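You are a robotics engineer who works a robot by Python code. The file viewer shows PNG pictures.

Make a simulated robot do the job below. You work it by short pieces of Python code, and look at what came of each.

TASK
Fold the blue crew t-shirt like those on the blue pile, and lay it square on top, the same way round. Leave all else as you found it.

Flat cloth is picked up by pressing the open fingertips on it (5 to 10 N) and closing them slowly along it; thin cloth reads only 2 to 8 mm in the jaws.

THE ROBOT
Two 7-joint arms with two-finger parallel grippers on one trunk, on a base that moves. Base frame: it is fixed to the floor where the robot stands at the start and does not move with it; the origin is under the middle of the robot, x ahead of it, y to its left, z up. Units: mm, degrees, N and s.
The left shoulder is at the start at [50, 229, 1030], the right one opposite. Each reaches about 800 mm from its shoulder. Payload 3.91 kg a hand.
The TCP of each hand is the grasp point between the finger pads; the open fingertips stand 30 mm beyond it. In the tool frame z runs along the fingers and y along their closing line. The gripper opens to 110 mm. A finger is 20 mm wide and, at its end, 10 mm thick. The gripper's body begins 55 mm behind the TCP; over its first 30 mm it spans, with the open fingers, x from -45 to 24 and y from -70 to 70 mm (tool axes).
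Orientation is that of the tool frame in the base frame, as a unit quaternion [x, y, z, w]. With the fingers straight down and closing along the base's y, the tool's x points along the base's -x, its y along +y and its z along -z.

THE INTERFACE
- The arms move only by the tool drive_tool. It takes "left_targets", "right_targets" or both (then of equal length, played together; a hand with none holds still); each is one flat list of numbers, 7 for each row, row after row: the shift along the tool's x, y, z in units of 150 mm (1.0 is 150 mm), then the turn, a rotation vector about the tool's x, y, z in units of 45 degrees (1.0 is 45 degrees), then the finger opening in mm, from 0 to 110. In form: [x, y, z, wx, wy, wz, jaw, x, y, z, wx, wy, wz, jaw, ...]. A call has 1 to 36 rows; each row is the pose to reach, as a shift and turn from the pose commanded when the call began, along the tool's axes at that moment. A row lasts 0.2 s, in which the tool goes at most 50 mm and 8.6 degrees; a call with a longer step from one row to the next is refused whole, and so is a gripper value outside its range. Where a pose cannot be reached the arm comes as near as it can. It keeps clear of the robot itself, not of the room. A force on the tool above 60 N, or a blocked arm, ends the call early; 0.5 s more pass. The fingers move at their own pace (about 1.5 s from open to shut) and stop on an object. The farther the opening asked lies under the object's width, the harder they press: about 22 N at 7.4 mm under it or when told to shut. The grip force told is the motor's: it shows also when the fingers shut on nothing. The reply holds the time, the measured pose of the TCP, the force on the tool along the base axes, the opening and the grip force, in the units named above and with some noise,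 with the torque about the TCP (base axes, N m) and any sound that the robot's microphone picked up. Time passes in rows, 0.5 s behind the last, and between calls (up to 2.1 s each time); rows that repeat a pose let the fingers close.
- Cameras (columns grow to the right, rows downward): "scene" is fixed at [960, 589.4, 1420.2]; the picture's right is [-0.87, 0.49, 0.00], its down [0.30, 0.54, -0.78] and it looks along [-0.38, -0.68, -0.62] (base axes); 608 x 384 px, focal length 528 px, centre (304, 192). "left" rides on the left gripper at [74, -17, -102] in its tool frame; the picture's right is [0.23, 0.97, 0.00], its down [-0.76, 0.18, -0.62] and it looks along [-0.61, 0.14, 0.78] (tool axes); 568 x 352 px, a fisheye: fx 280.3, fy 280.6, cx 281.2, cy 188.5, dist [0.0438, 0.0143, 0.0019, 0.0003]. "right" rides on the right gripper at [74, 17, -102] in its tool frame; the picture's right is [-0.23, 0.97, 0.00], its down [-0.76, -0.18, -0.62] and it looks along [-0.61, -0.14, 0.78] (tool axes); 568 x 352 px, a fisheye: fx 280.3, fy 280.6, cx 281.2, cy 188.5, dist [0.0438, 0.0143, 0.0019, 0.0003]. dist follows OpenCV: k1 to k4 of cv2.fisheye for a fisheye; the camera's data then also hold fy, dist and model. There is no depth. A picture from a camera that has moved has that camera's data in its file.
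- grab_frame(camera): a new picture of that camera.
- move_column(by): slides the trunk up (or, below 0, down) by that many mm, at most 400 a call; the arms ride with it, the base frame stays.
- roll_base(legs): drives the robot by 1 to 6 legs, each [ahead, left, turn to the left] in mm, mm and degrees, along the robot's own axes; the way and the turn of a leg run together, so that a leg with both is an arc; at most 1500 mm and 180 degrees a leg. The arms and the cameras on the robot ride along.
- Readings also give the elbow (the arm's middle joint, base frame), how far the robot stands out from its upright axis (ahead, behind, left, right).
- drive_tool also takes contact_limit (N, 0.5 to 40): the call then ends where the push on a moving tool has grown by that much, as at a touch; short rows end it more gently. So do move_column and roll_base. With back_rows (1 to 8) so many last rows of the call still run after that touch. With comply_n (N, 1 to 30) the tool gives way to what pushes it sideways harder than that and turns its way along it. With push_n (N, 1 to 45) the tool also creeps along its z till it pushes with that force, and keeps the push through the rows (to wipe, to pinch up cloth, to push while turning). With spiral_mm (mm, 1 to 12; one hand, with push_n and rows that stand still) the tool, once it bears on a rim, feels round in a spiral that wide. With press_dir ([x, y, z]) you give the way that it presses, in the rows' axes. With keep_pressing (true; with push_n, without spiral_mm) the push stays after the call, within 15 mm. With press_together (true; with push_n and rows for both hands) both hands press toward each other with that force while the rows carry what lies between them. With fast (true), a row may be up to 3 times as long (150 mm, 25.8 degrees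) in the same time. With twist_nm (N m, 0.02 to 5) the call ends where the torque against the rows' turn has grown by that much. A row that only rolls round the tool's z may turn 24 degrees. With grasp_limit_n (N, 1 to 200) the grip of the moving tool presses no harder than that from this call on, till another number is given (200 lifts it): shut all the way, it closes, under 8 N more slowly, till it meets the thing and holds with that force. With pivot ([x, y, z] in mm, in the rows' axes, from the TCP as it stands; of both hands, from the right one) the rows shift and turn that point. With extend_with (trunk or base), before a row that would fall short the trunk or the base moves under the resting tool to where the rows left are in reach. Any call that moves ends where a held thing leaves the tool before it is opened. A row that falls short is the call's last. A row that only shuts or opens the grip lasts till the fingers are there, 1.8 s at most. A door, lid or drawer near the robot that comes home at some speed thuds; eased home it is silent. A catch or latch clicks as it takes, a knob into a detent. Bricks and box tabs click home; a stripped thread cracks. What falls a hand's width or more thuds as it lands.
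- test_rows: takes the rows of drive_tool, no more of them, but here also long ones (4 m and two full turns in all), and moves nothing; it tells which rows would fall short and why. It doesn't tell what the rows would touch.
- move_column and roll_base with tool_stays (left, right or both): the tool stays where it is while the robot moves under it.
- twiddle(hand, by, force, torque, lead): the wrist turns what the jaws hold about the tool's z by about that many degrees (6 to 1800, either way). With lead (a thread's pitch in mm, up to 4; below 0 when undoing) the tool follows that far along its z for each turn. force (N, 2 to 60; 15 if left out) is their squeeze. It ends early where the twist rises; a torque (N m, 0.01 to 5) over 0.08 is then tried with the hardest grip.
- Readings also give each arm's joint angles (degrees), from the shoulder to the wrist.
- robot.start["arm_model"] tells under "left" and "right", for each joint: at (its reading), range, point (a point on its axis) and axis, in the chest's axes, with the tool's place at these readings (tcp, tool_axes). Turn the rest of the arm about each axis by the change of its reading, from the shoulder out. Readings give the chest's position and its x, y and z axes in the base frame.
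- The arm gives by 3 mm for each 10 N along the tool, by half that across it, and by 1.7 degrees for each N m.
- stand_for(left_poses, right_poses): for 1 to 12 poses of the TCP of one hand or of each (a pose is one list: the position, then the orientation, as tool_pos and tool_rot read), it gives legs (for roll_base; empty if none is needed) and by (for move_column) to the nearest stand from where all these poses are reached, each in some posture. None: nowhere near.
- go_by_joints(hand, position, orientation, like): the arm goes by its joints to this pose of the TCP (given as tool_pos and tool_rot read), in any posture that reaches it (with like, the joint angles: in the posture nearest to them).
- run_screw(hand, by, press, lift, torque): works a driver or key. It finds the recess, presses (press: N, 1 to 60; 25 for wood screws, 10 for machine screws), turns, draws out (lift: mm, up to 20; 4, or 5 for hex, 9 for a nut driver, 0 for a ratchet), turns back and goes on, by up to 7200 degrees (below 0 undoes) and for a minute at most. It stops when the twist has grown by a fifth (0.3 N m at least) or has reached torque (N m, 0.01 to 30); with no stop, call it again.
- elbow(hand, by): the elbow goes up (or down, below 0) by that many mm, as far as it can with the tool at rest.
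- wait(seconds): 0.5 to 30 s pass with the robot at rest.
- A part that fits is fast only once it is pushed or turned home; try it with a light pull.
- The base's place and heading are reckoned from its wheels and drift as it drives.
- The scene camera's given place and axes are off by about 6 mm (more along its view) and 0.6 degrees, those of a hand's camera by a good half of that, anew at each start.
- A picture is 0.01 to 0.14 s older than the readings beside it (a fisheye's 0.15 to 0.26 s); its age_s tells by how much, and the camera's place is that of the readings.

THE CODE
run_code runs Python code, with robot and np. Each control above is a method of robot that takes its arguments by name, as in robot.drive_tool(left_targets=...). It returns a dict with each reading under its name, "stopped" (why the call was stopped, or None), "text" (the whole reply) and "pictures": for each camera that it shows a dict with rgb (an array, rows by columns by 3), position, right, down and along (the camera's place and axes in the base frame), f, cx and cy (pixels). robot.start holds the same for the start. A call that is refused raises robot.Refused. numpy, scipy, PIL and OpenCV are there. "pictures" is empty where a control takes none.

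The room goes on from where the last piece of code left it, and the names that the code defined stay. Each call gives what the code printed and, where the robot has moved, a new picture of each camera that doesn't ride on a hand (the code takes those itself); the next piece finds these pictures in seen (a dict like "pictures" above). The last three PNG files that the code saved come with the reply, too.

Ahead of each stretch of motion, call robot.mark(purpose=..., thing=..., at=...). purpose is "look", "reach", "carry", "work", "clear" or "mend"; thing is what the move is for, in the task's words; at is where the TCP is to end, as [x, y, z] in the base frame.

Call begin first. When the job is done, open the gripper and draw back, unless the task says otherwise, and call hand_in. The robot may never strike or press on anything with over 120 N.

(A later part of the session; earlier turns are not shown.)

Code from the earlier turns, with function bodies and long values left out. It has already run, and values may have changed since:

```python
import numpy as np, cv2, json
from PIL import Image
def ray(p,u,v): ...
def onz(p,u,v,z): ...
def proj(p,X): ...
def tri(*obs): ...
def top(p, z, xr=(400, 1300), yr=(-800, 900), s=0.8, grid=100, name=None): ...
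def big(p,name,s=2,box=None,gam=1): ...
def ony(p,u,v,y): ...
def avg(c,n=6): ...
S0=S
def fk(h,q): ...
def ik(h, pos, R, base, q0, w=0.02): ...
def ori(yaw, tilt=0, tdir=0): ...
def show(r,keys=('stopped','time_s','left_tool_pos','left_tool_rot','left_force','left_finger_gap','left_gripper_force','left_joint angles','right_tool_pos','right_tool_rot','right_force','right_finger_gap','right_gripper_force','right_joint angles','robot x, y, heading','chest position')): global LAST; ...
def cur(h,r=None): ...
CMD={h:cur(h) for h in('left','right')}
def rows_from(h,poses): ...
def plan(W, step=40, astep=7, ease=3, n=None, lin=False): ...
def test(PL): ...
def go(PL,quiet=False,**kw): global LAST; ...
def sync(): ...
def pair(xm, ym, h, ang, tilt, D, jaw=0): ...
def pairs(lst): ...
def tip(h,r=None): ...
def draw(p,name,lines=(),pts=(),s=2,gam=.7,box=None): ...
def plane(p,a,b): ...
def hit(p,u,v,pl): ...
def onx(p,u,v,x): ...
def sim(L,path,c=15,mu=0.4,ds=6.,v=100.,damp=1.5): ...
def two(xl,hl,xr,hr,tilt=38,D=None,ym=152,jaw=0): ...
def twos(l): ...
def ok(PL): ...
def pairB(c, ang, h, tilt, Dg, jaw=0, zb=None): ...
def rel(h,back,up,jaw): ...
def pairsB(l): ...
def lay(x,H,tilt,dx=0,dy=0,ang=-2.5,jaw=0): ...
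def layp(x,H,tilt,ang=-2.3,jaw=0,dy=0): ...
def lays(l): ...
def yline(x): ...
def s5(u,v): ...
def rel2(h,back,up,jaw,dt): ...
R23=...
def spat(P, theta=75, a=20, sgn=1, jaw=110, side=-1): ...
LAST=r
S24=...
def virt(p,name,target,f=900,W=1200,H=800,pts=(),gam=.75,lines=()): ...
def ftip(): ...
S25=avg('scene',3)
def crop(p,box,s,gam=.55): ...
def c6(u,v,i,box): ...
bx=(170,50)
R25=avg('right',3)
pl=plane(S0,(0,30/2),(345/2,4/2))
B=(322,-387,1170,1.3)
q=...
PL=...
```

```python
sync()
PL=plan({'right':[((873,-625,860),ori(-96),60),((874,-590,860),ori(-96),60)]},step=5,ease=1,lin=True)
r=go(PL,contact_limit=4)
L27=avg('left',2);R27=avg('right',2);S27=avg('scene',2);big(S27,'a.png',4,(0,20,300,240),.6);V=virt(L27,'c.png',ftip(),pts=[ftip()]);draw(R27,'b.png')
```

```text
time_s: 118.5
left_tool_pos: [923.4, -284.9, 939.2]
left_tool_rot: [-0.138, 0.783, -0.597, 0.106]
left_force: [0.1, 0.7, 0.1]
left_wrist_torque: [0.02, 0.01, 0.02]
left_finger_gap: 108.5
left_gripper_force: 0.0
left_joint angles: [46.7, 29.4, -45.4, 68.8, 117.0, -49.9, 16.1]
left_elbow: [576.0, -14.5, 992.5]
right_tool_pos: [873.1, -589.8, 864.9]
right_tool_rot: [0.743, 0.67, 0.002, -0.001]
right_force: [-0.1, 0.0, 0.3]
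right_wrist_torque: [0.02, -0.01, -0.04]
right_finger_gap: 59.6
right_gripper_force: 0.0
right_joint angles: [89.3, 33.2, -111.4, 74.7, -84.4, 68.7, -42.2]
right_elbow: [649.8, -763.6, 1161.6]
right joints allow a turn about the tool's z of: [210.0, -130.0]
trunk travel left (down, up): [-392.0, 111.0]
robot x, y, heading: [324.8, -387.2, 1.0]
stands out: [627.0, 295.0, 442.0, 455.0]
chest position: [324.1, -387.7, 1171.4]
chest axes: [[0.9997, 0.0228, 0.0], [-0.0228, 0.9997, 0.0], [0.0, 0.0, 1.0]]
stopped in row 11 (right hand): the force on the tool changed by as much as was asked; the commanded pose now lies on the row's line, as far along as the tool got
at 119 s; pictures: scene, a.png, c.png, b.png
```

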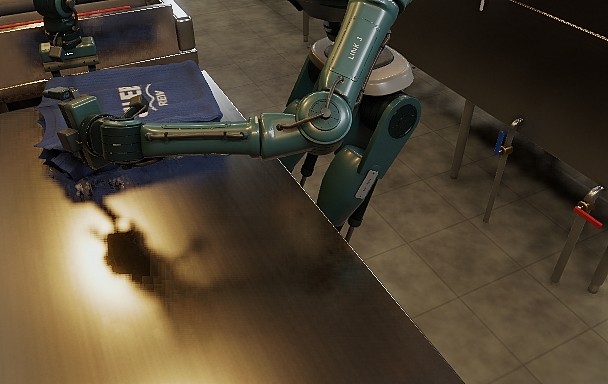

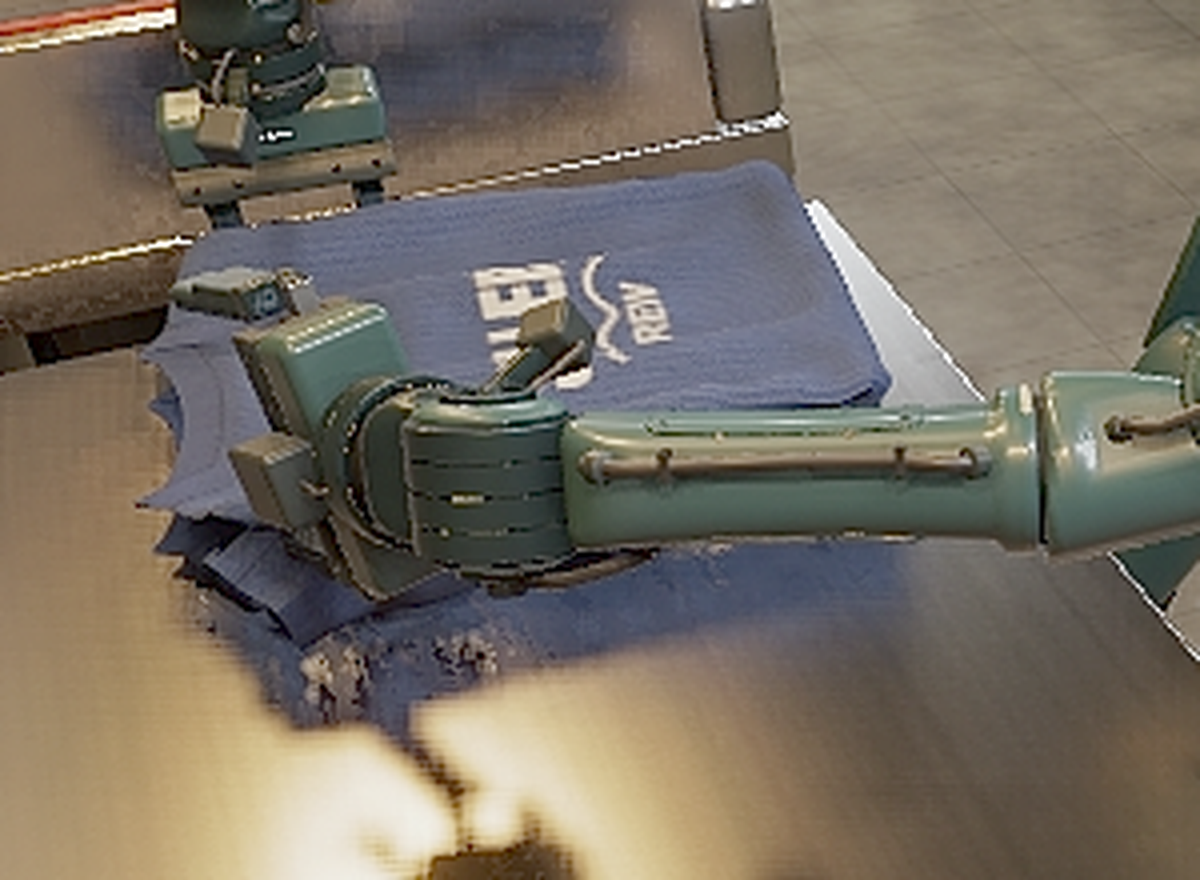

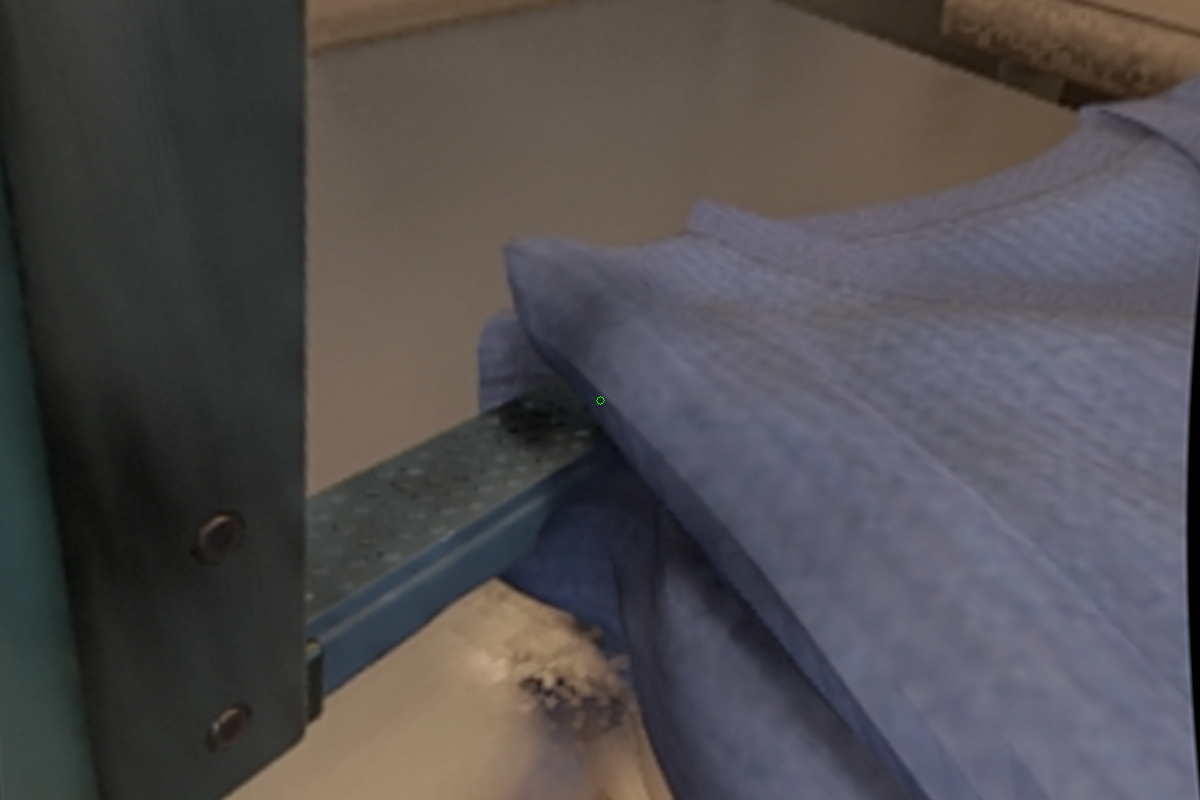

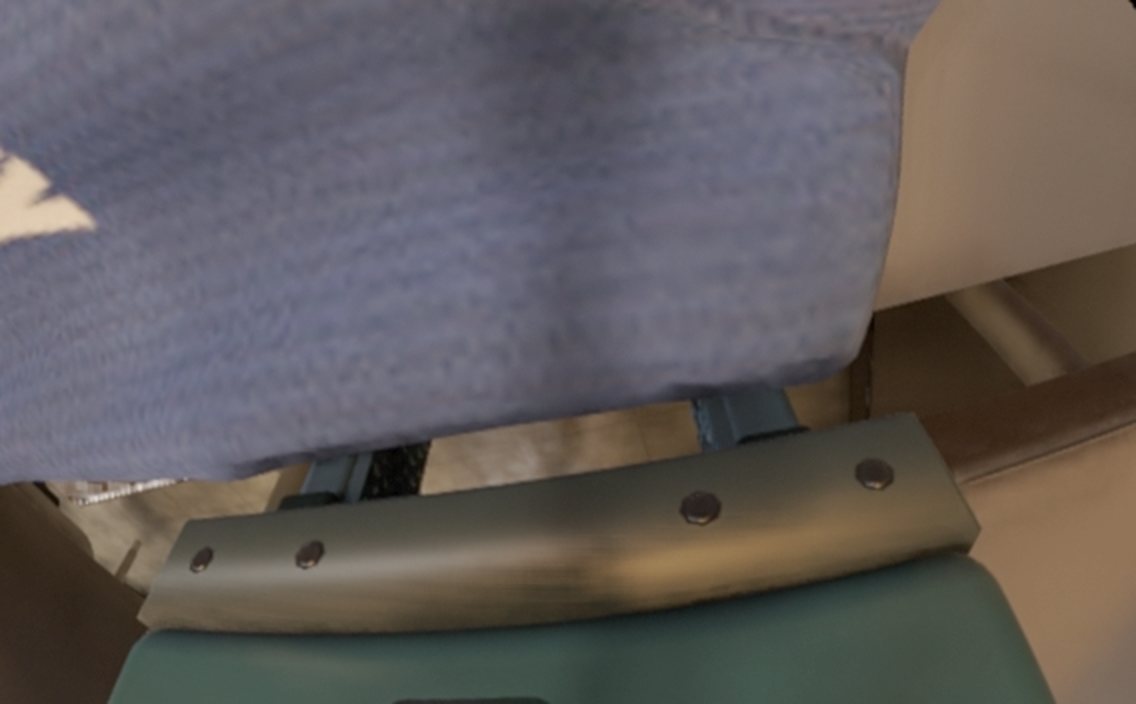

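```python
PL=plan({'right':[((874,-573,862),ori(-93.3),60)]},step=2.5,ease=2,lin=True)
r=go(PL,contact_limit=10);print(ftip())
L28=avg('left',2);R28=avg('right',2);S28=avg('scene',2);big(S28,'a.png',4,(0,20,300,240),.6);V=virt(L28,'c.png',ftip(),pts=[ftip()])
Image.fromarray(np.hstack([crop(p,(20,90,90,200),6) for p in(S0,S25,S28)])).save('b.png')
```

```text
time_s: 120.5
left_tool_pos: [923.4, -284.6, 939.3]
left_tool_rot: [-0.138, 0.783, -0.597, 0.106]
left_force: [-0.6, -0.1, -0.4]
left_wrist_torque: [0.0, 0.02, 0.04]
left_finger_gap: 108.5
left_gripper_force: 0.0
left_joint angles: [46.7, 29.4, -45.4, 68.9, 117.0, -49.9, 16.2]
left_elbow: [576.0, -14.5, 992.5]
right_tool_pos: [876.0, -584.0, 864.3]
right_tool_rot: [0.735, 0.678, 0.005, 0.002]
right_force: [-0.1, 0.4, 2.6]
right_wrist_torque: [0.03, -0.04, 0.01]
right_finger_gap: 59.7
right_gripper_force: 0.1
right_joint angles: [89.2, 32.5, -111.3, 74.6, -84.9, 68.4, -42.6]
right_elbow: [652.5, -762.6, 1162.6]
right joints allow a turn about the tool's z of: [220.0, -120.0]
trunk travel left (down, up): [-392.0, 111.0]
robot x, y, heading: [324.8, -387.1, 1.0]
stands out: [627.0, 295.0, 442.0, 452.0]
chest position: [324.1, -387.5, 1171.4]
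chest axes: [[0.9997, 0.023, 0.0001], [-0.023, 0.9997, -0.0001], [-0.0001, 0.0001, 1.0]]
stopped in row 7 (right hand): the force on the tool changed by as much as was asked; the commanded pose now lies on the row's line, as far along as the tool got
[ 928.01858333 -297.02647268  874.22455175]
at 120 s; pictures: scene, a.png, c.png, b.png
```

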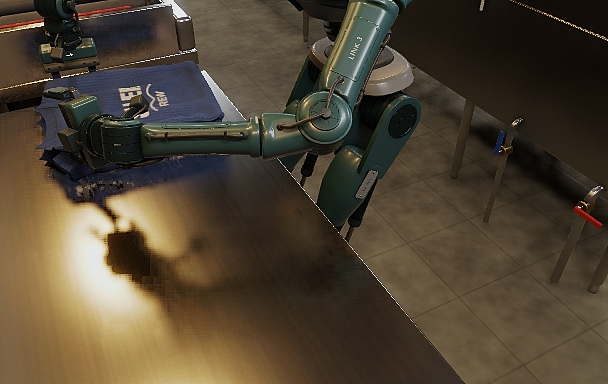

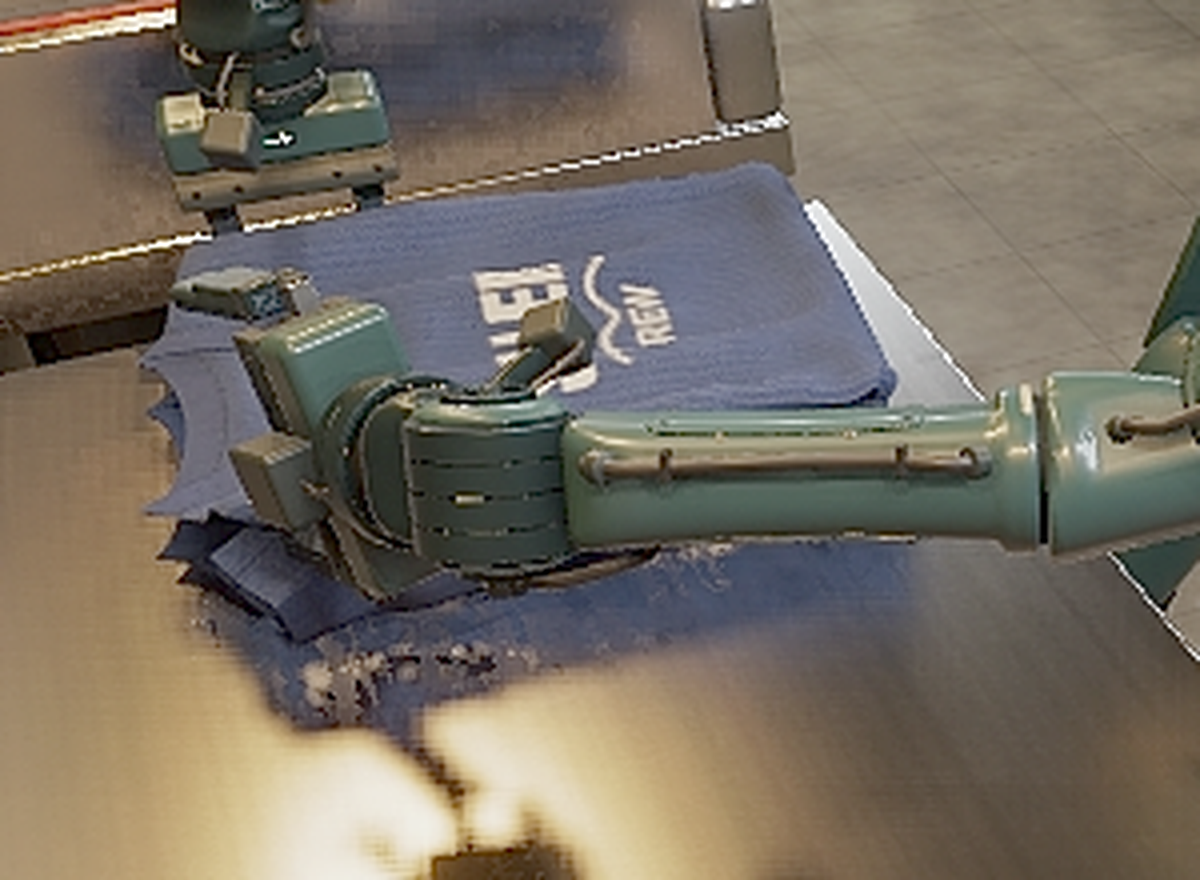

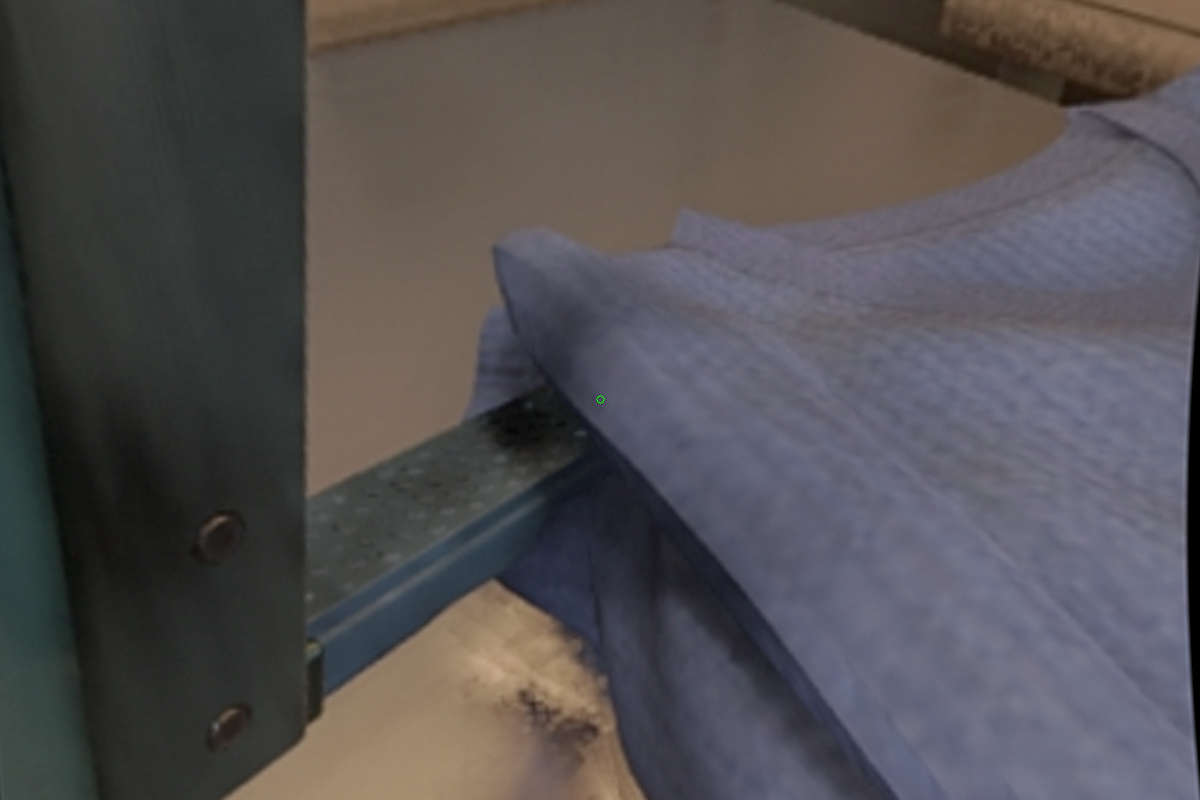

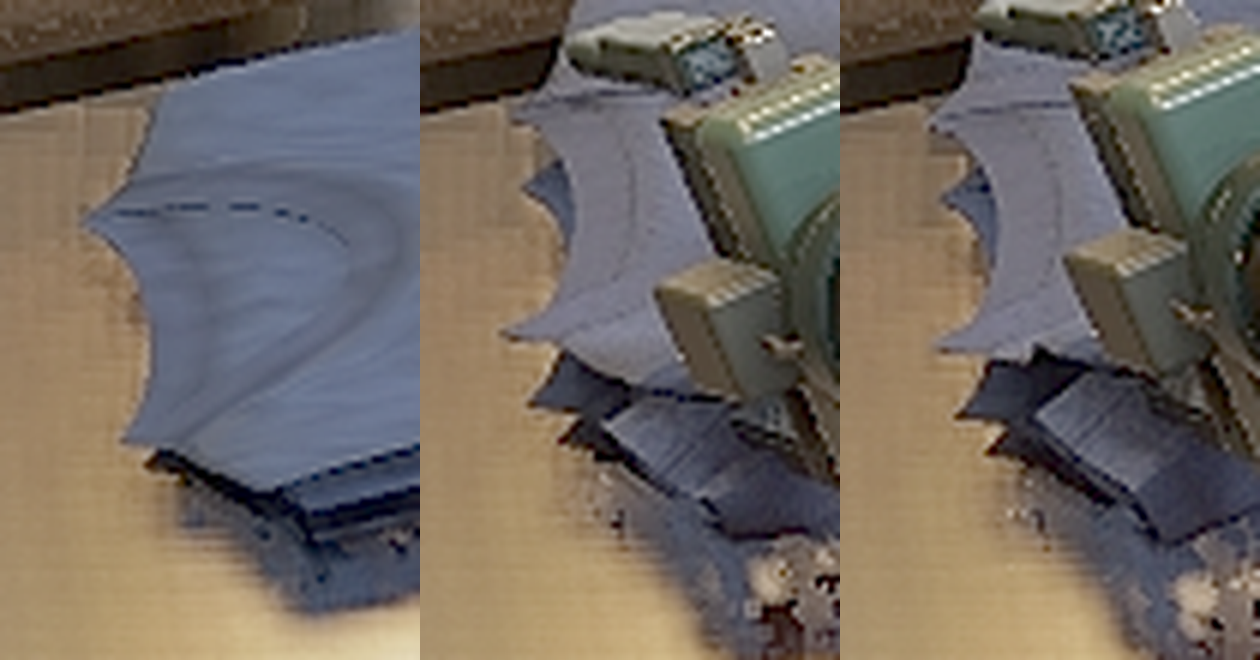

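```python
CMD['left']=spat((928,-298,875),75,20,-1)[:2]
PL=plan({'left':[spat(P,75,20,-1) for P in[(928,-312,874),(928,-328,871)]]},step=4,ease=1,lin=True)
robot.mark(purpose='mend',thing='blue crew t-shirt',at=[923,-315,936])
r=go(PL,contact_limit=4);print(ftip())
L29=avg('left',2);S29=avg('scene',2);big(S29,'a.png',4,(0,20,300,240),.6);V=virt(L29,'c.png',ftip(),pts=[ftip()],f=700)
Image.fromarray(np.hstack([crop(p,(20,90,90,200),6) for p in(S24,S28,S29)])).save('b.png')
```

```text
time_s: 123.0
left_tool_pos: [922.3, -316.0, 934.4]
left_tool_rot: [-0.138, 0.783, -0.597, 0.106]
left_force: [0.0, 1.1, 1.9]
left_wrist_torque: [0.07, 0.02, 0.0]
left_finger_gap: 108.0
left_gripper_force: 0.1
left_joint angles: [46.8, 26.3, -46.9, 69.0, 114.5, -47.0, 17.8]
left_elbow: [579.3, -25.6, 986.5]
right_tool_pos: [876.2, -584.3, 864.4]
right_tool_rot: [0.733, 0.681, 0.002, 0.001]
right_force: [0.8, 0.5, 4.6]
right_wrist_torque: [0.01, -0.12, 0.05]
right_finger_gap: 60.1
right_gripper_force: 0.1
right_joint angles: [89.1, 32.3, -111.2, 74.0, -84.6, 68.8, -43.6]
right_elbow: [655.0, -754.4, 1160.8]
left joints allow a turn about the tool's z of: [190.0, -180.0]
trunk travel left (down, up): [-392.0, 111.0]
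robot x, y, heading: [324.8, -387.2, 1.0]
stands out: [626.0, 295.0, 428.0, 450.0]
chest position: [323.7, -387.4, 1171.4]
chest axes: [[0.9997, 0.0228, 0.0005], [-0.0228, 0.9997, -0.0003], [-0.0005, 0.0003, 1.0]]
[ 926.9409743  -328.48870449  869.56564477]
at 123 s; pictures: scene, a.png, c.png, b.png
```

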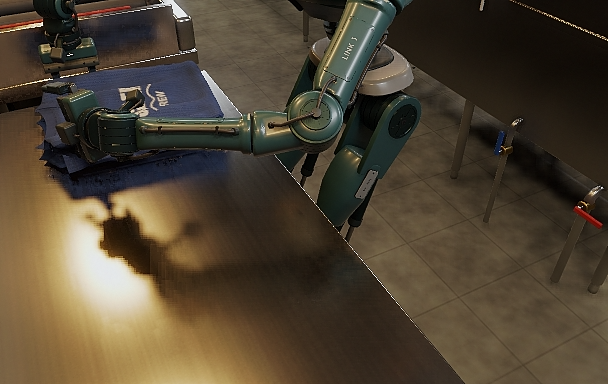

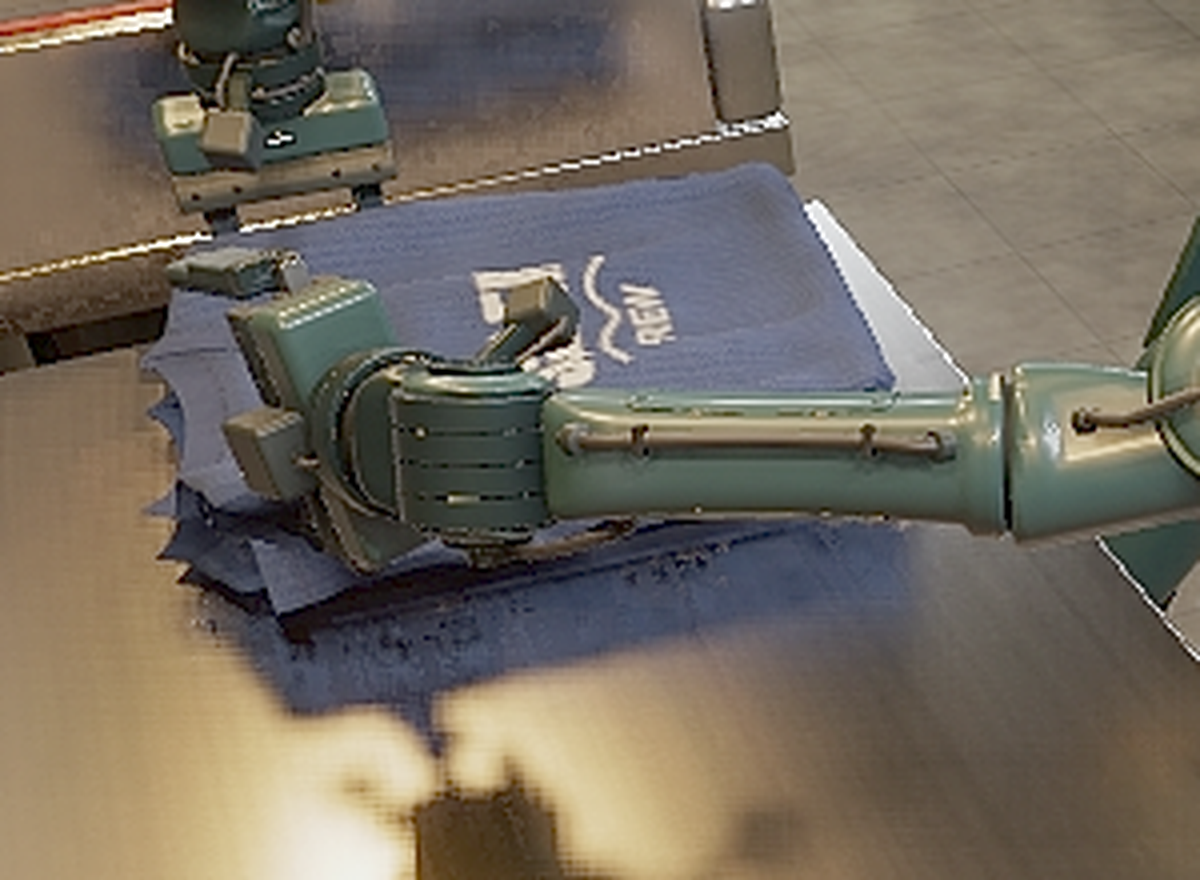

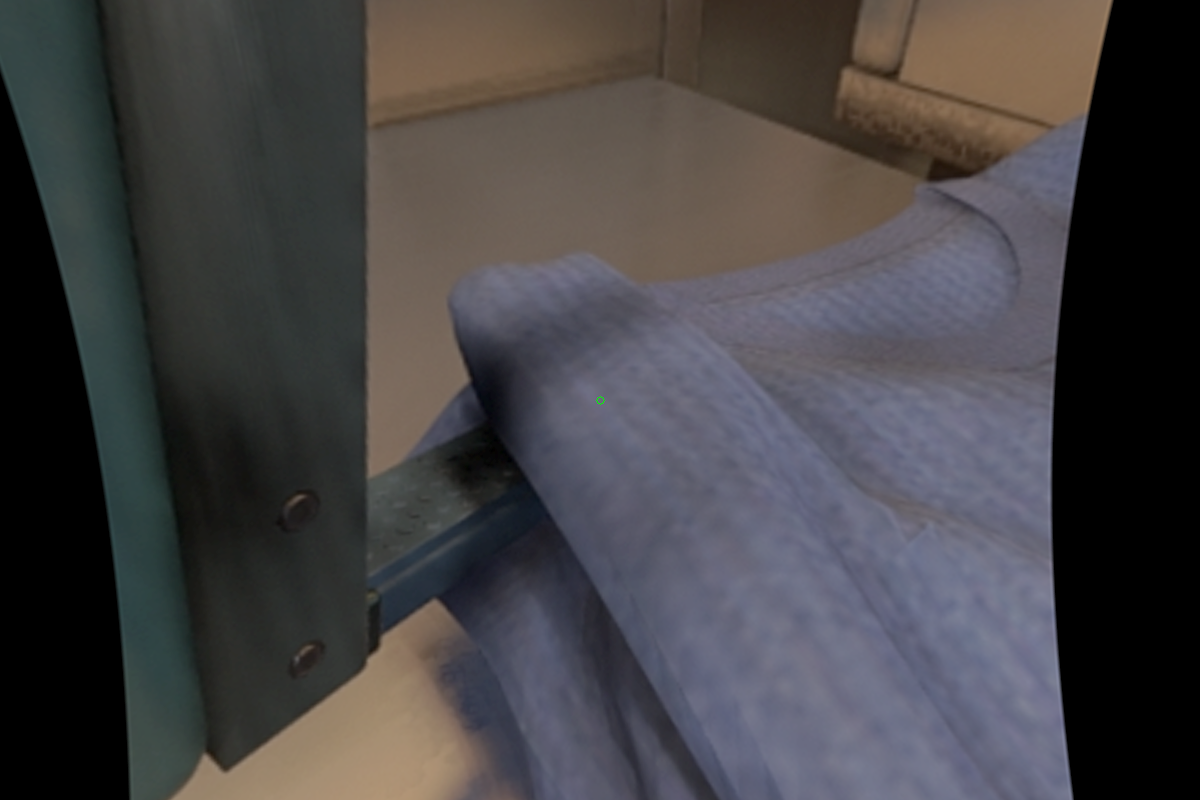

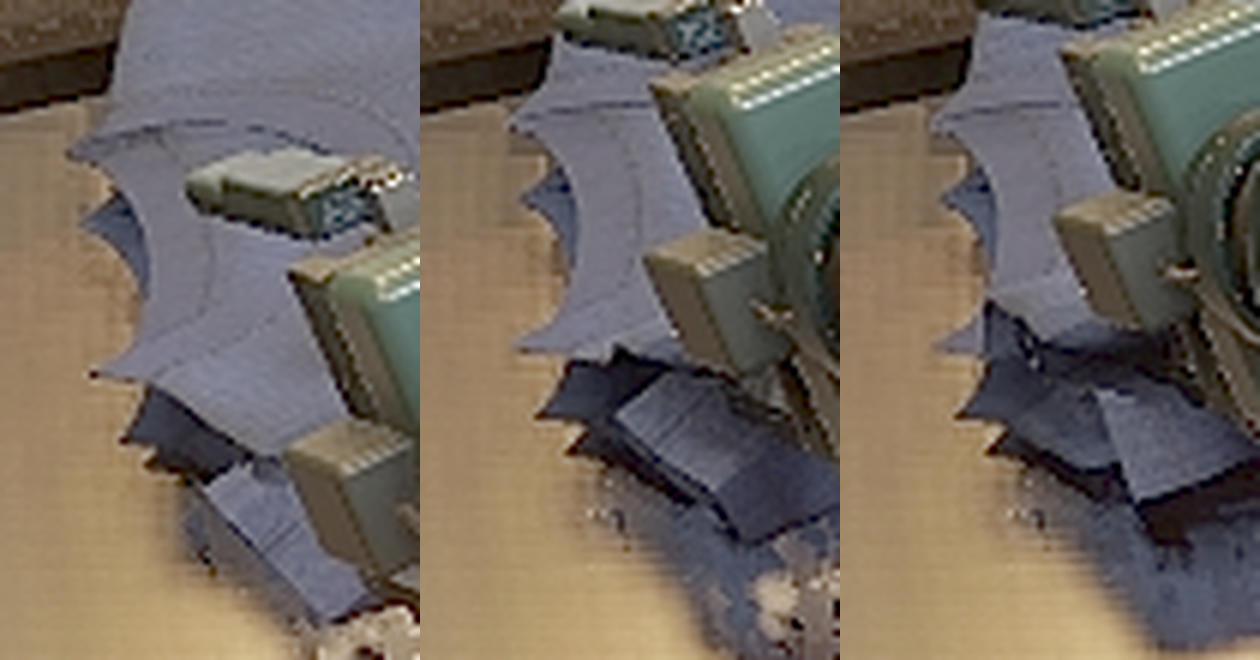

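```python
bx=(20,90)
for z in(850,858,866): print(z,'fold corner',onz(S29,*c6(1137,503,2,bx),z).round(),'other',onz(S29,*c6(1098,392,2,bx),z).round(),'pile corner',onz(S29,*c6(1112,470,2,bx),z).round())
print('pile tipL',onz(S29,*c6(958,415,2,bx),850).round(),'tipR',onz(S29,*c6(942,200,2,bx),850).round())
S29=avg('scene',4);big(S29,'a.png',9,(25,115,155,200),.5);draw(L29,'b.png')
R29=avg('right',2);draw(R29,'c.png')
```

```text
850 fold corner [ 956. -292.  850.] other [ 956. -360.  850.] pile corner [ 959. -314.  850.]
858 fold corner [ 956. -280.  858.] other [ 956. -347.  858.] pile corner [ 959. -301.  858.]
866 fold corner [ 956. -268.  866.] other [ 956. -334.  866.] pile corner [ 959. -289.  866.]
pile tipL [ 996. -368.  850.] tipR [ 982. -510.  850.]
at 123 s; pictures: a.png, b.png, c.png
```

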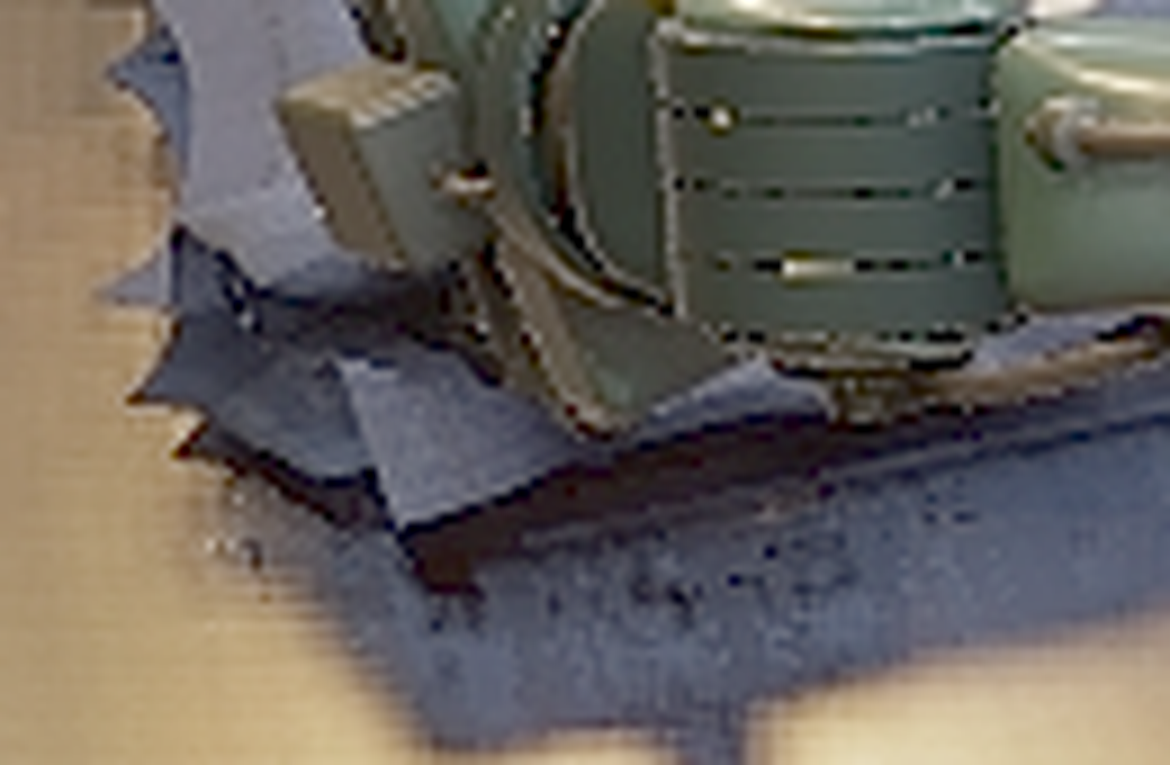

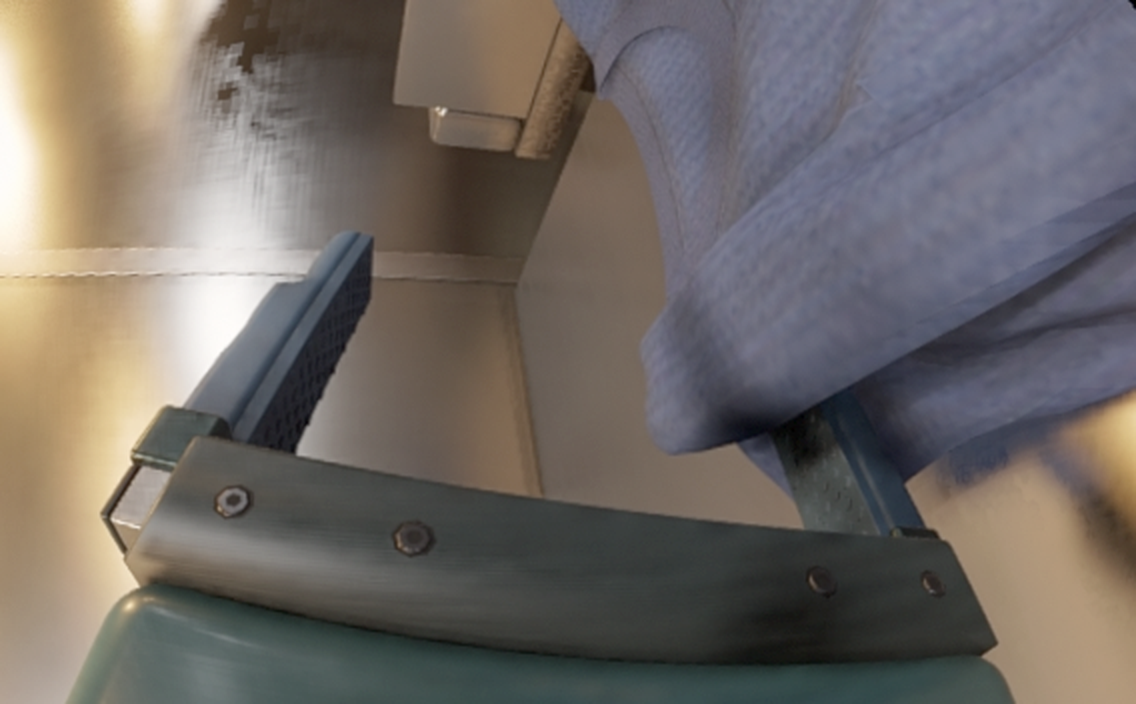

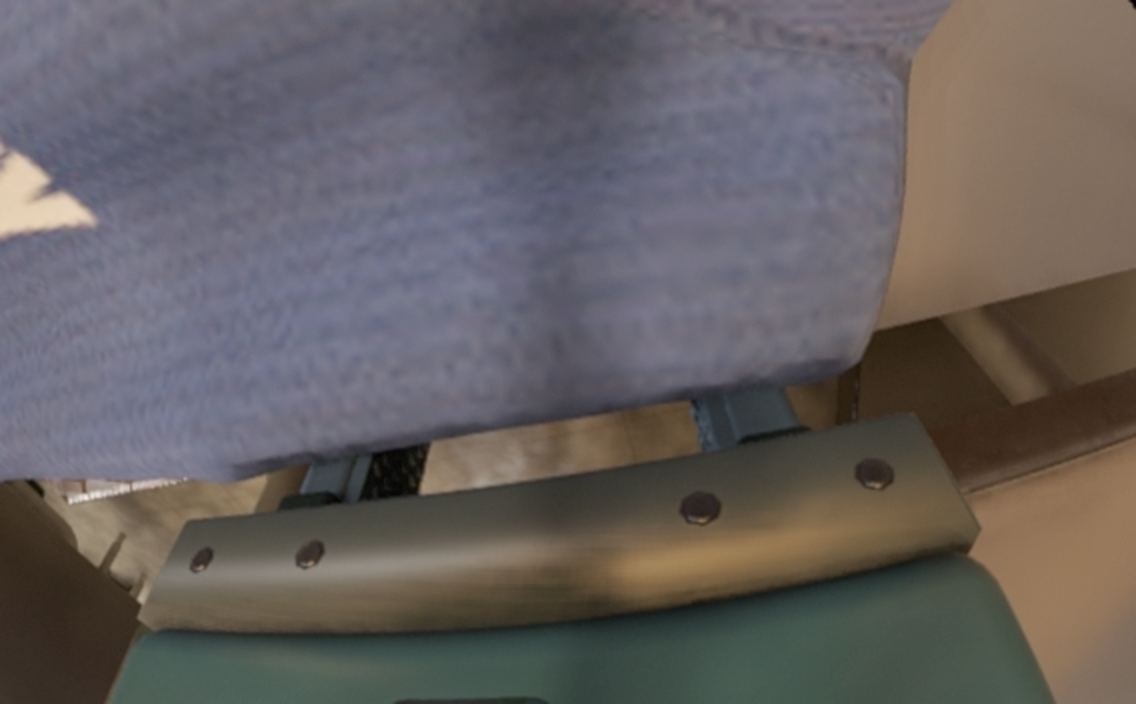

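```python
PL=plan({'left':[spat((928,-349,871),75,20,-1)]},step=4,ease=1,lin=True)
r=go(PL,contact_limit=6);print(ftip())
L30=avg('left',2);S30=avg('scene',3);big(S30,'a.png',4,(0,20,300,240),.6);V=virt(L30,'c.png',ftip(),pts=[ftip()],f=600)
Image.fromarray(np.hstack([crop(p,(20,90,125,200),6) for p in(S29,S30)])).save('b.png')
```

```text
time_s: 124.9
left_tool_pos: [923.7, -335.2, 936.8]
left_tool_rot: [-0.138, 0.783, -0.597, 0.106]
left_force: [-0.6, 1.3, 1.0]
left_wrist_torque: [0.08, 0.04, -0.03]
left_finger_gap: 108.1
left_gripper_force: 0.1
left_joint angles: [47.4, 24.3, -48.0, 68.8, 112.8, -45.4, 19.3]
left_elbow: [586.4, -38.3, 985.5]
right_tool_pos: [876.2, -584.3, 864.4]
right_tool_rot: [0.733, 0.681, 0.002, 0.001]
right_force: [0.7, 0.9, 4.2]
right_wrist_torque: [0.05, -0.15, -0.01]
right_finger_gap: 60.1
right_gripper_force: 0.5
right_joint angles: [89.1, 32.3, -111.1, 74.1, -84.6, 68.8, -43.6]
right_elbow: [655.0, -754.4, 1160.8]
left joints allow a turn about the tool's z of: [190.0, -170.0]
trunk travel left (down, up): [-392.0, 111.0]
robot x, y, heading: [324.8, -387.2, 1.0]
stands out: [626.0, 295.0, 418.0, 450.0]
chest position: [323.7, -387.5, 1171.4]
chest axes: [[0.9997, 0.0227, 0.0005], [-0.0227, 0.9997, -0.0003], [-0.0005, 0.0003, 1.0]]
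[ 928.3364961  -347.67625813  871.91742617]
at 125 s; pictures: scene, a.png, c.png, b.png
```

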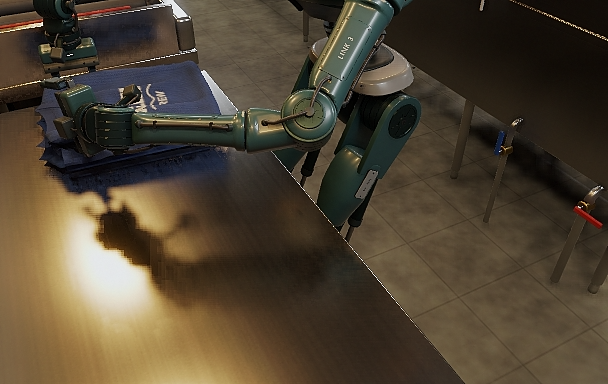

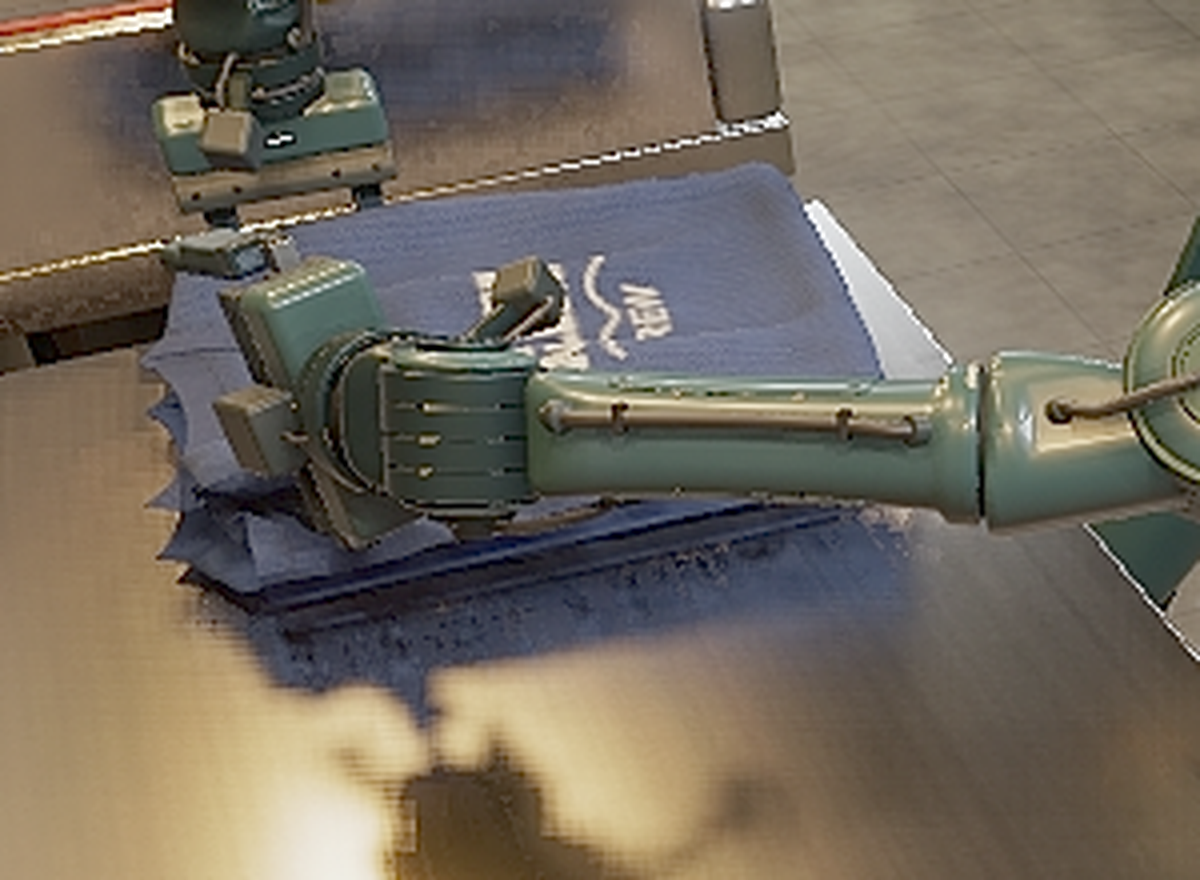

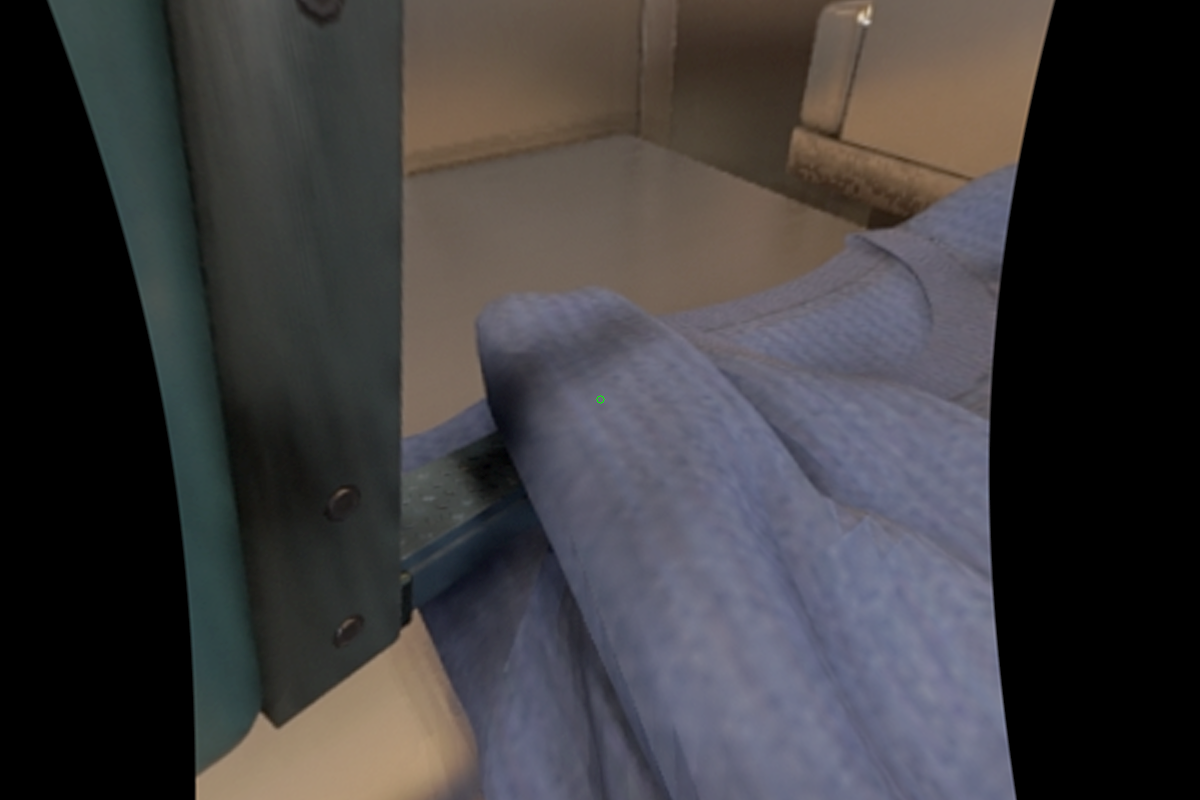

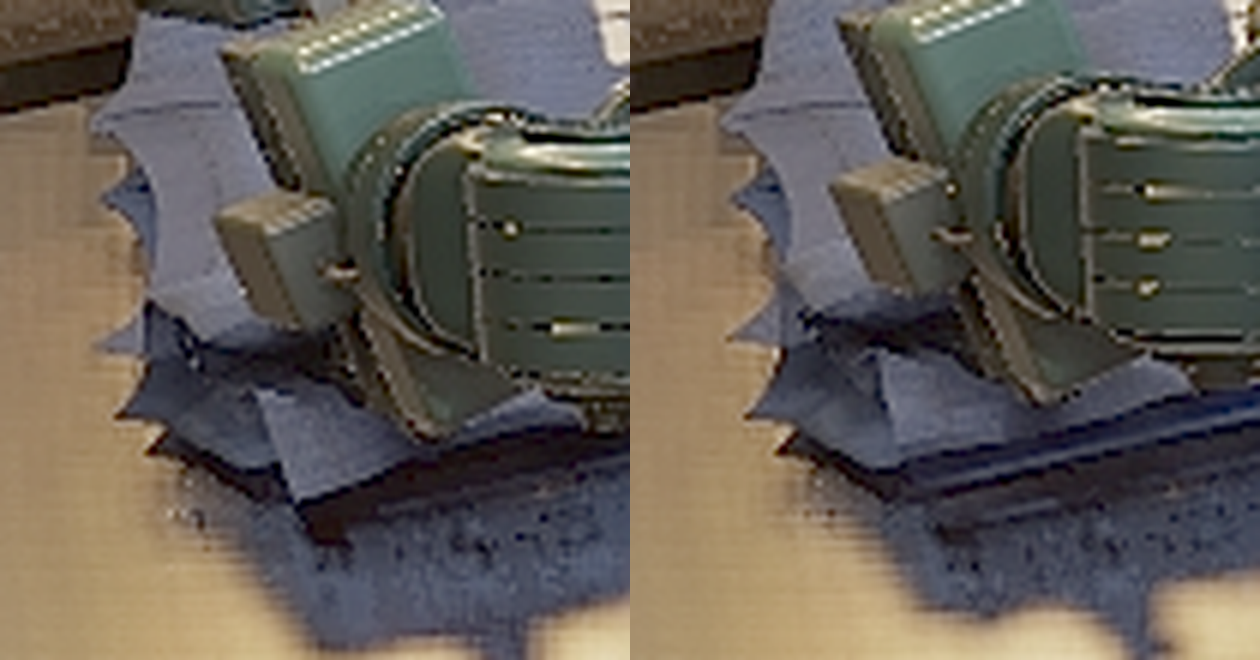

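```python
PL=plan({'left':[spat(P,75,20,-1) for P in[(928,-349,884),(929,-342,888),(931,-320,889)]]},step=6,ease=1)
r=go(PL);print(ftip())
L31=avg('left',2);S31=avg('scene',3);big(S31,'a.png',4,(0,20,300,240),.6);V=virt(L31,'c.png',ftip(),pts=[ftip()],f=600)
Image.fromarray(np.hstack([crop(p,(20,90,125,200),6) for p in(S30,S31)])).save('b.png')
```

```text
time_s: 127.3
left_tool_pos: [925.8, -307.5, 953.0]
left_tool_rot: [-0.138, 0.783, -0.597, 0.106]
left_force: [-0.3, -0.1, 0.3]
left_wrist_torque: [0.0, 0.02, 0.0]
left_finger_gap: 108.6
left_gripper_force: 0.0
left_joint angles: [48.1, 27.3, -45.9, 69.8, 113.9, -48.5, 20.0]
left_elbow: [582.7, -23.8, 994.8]
right_tool_pos: [876.2, -584.3, 864.4]
right_tool_rot: [0.733, 0.681, 0.002, 0.001]
right_force: [0.5, 1.1, 4.6]
right_wrist_torque: [0.05, -0.15, 0.01]
right_finger_gap: 59.7
right_gripper_force: 0.2
right_joint angles: [89.1, 32.3, -111.1, 74.1, -84.6, 68.8, -43.6]
right_elbow: [650.7, -760.4, 1161.2]
left joints allow a turn about the tool's z of: [190.0, -170.0]
trunk travel left (down, up): [-392.0, 111.0]
robot x, y, heading: [324.8, -387.2, 1.0]
stands out: [630.0, 295.0, 432.0, 451.0]
chest position: [323.8, -387.5, 1171.4]
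chest axes: [[0.9997, 0.0228, 0.0004], [-0.0228, 0.9997, -0.0002], [-0.0004, 0.0002, 1.0]]
[ 930.41410513 -319.91402631  887.87633315]
at 127 s; pictures: scene, a.png, c.png, b.png
```

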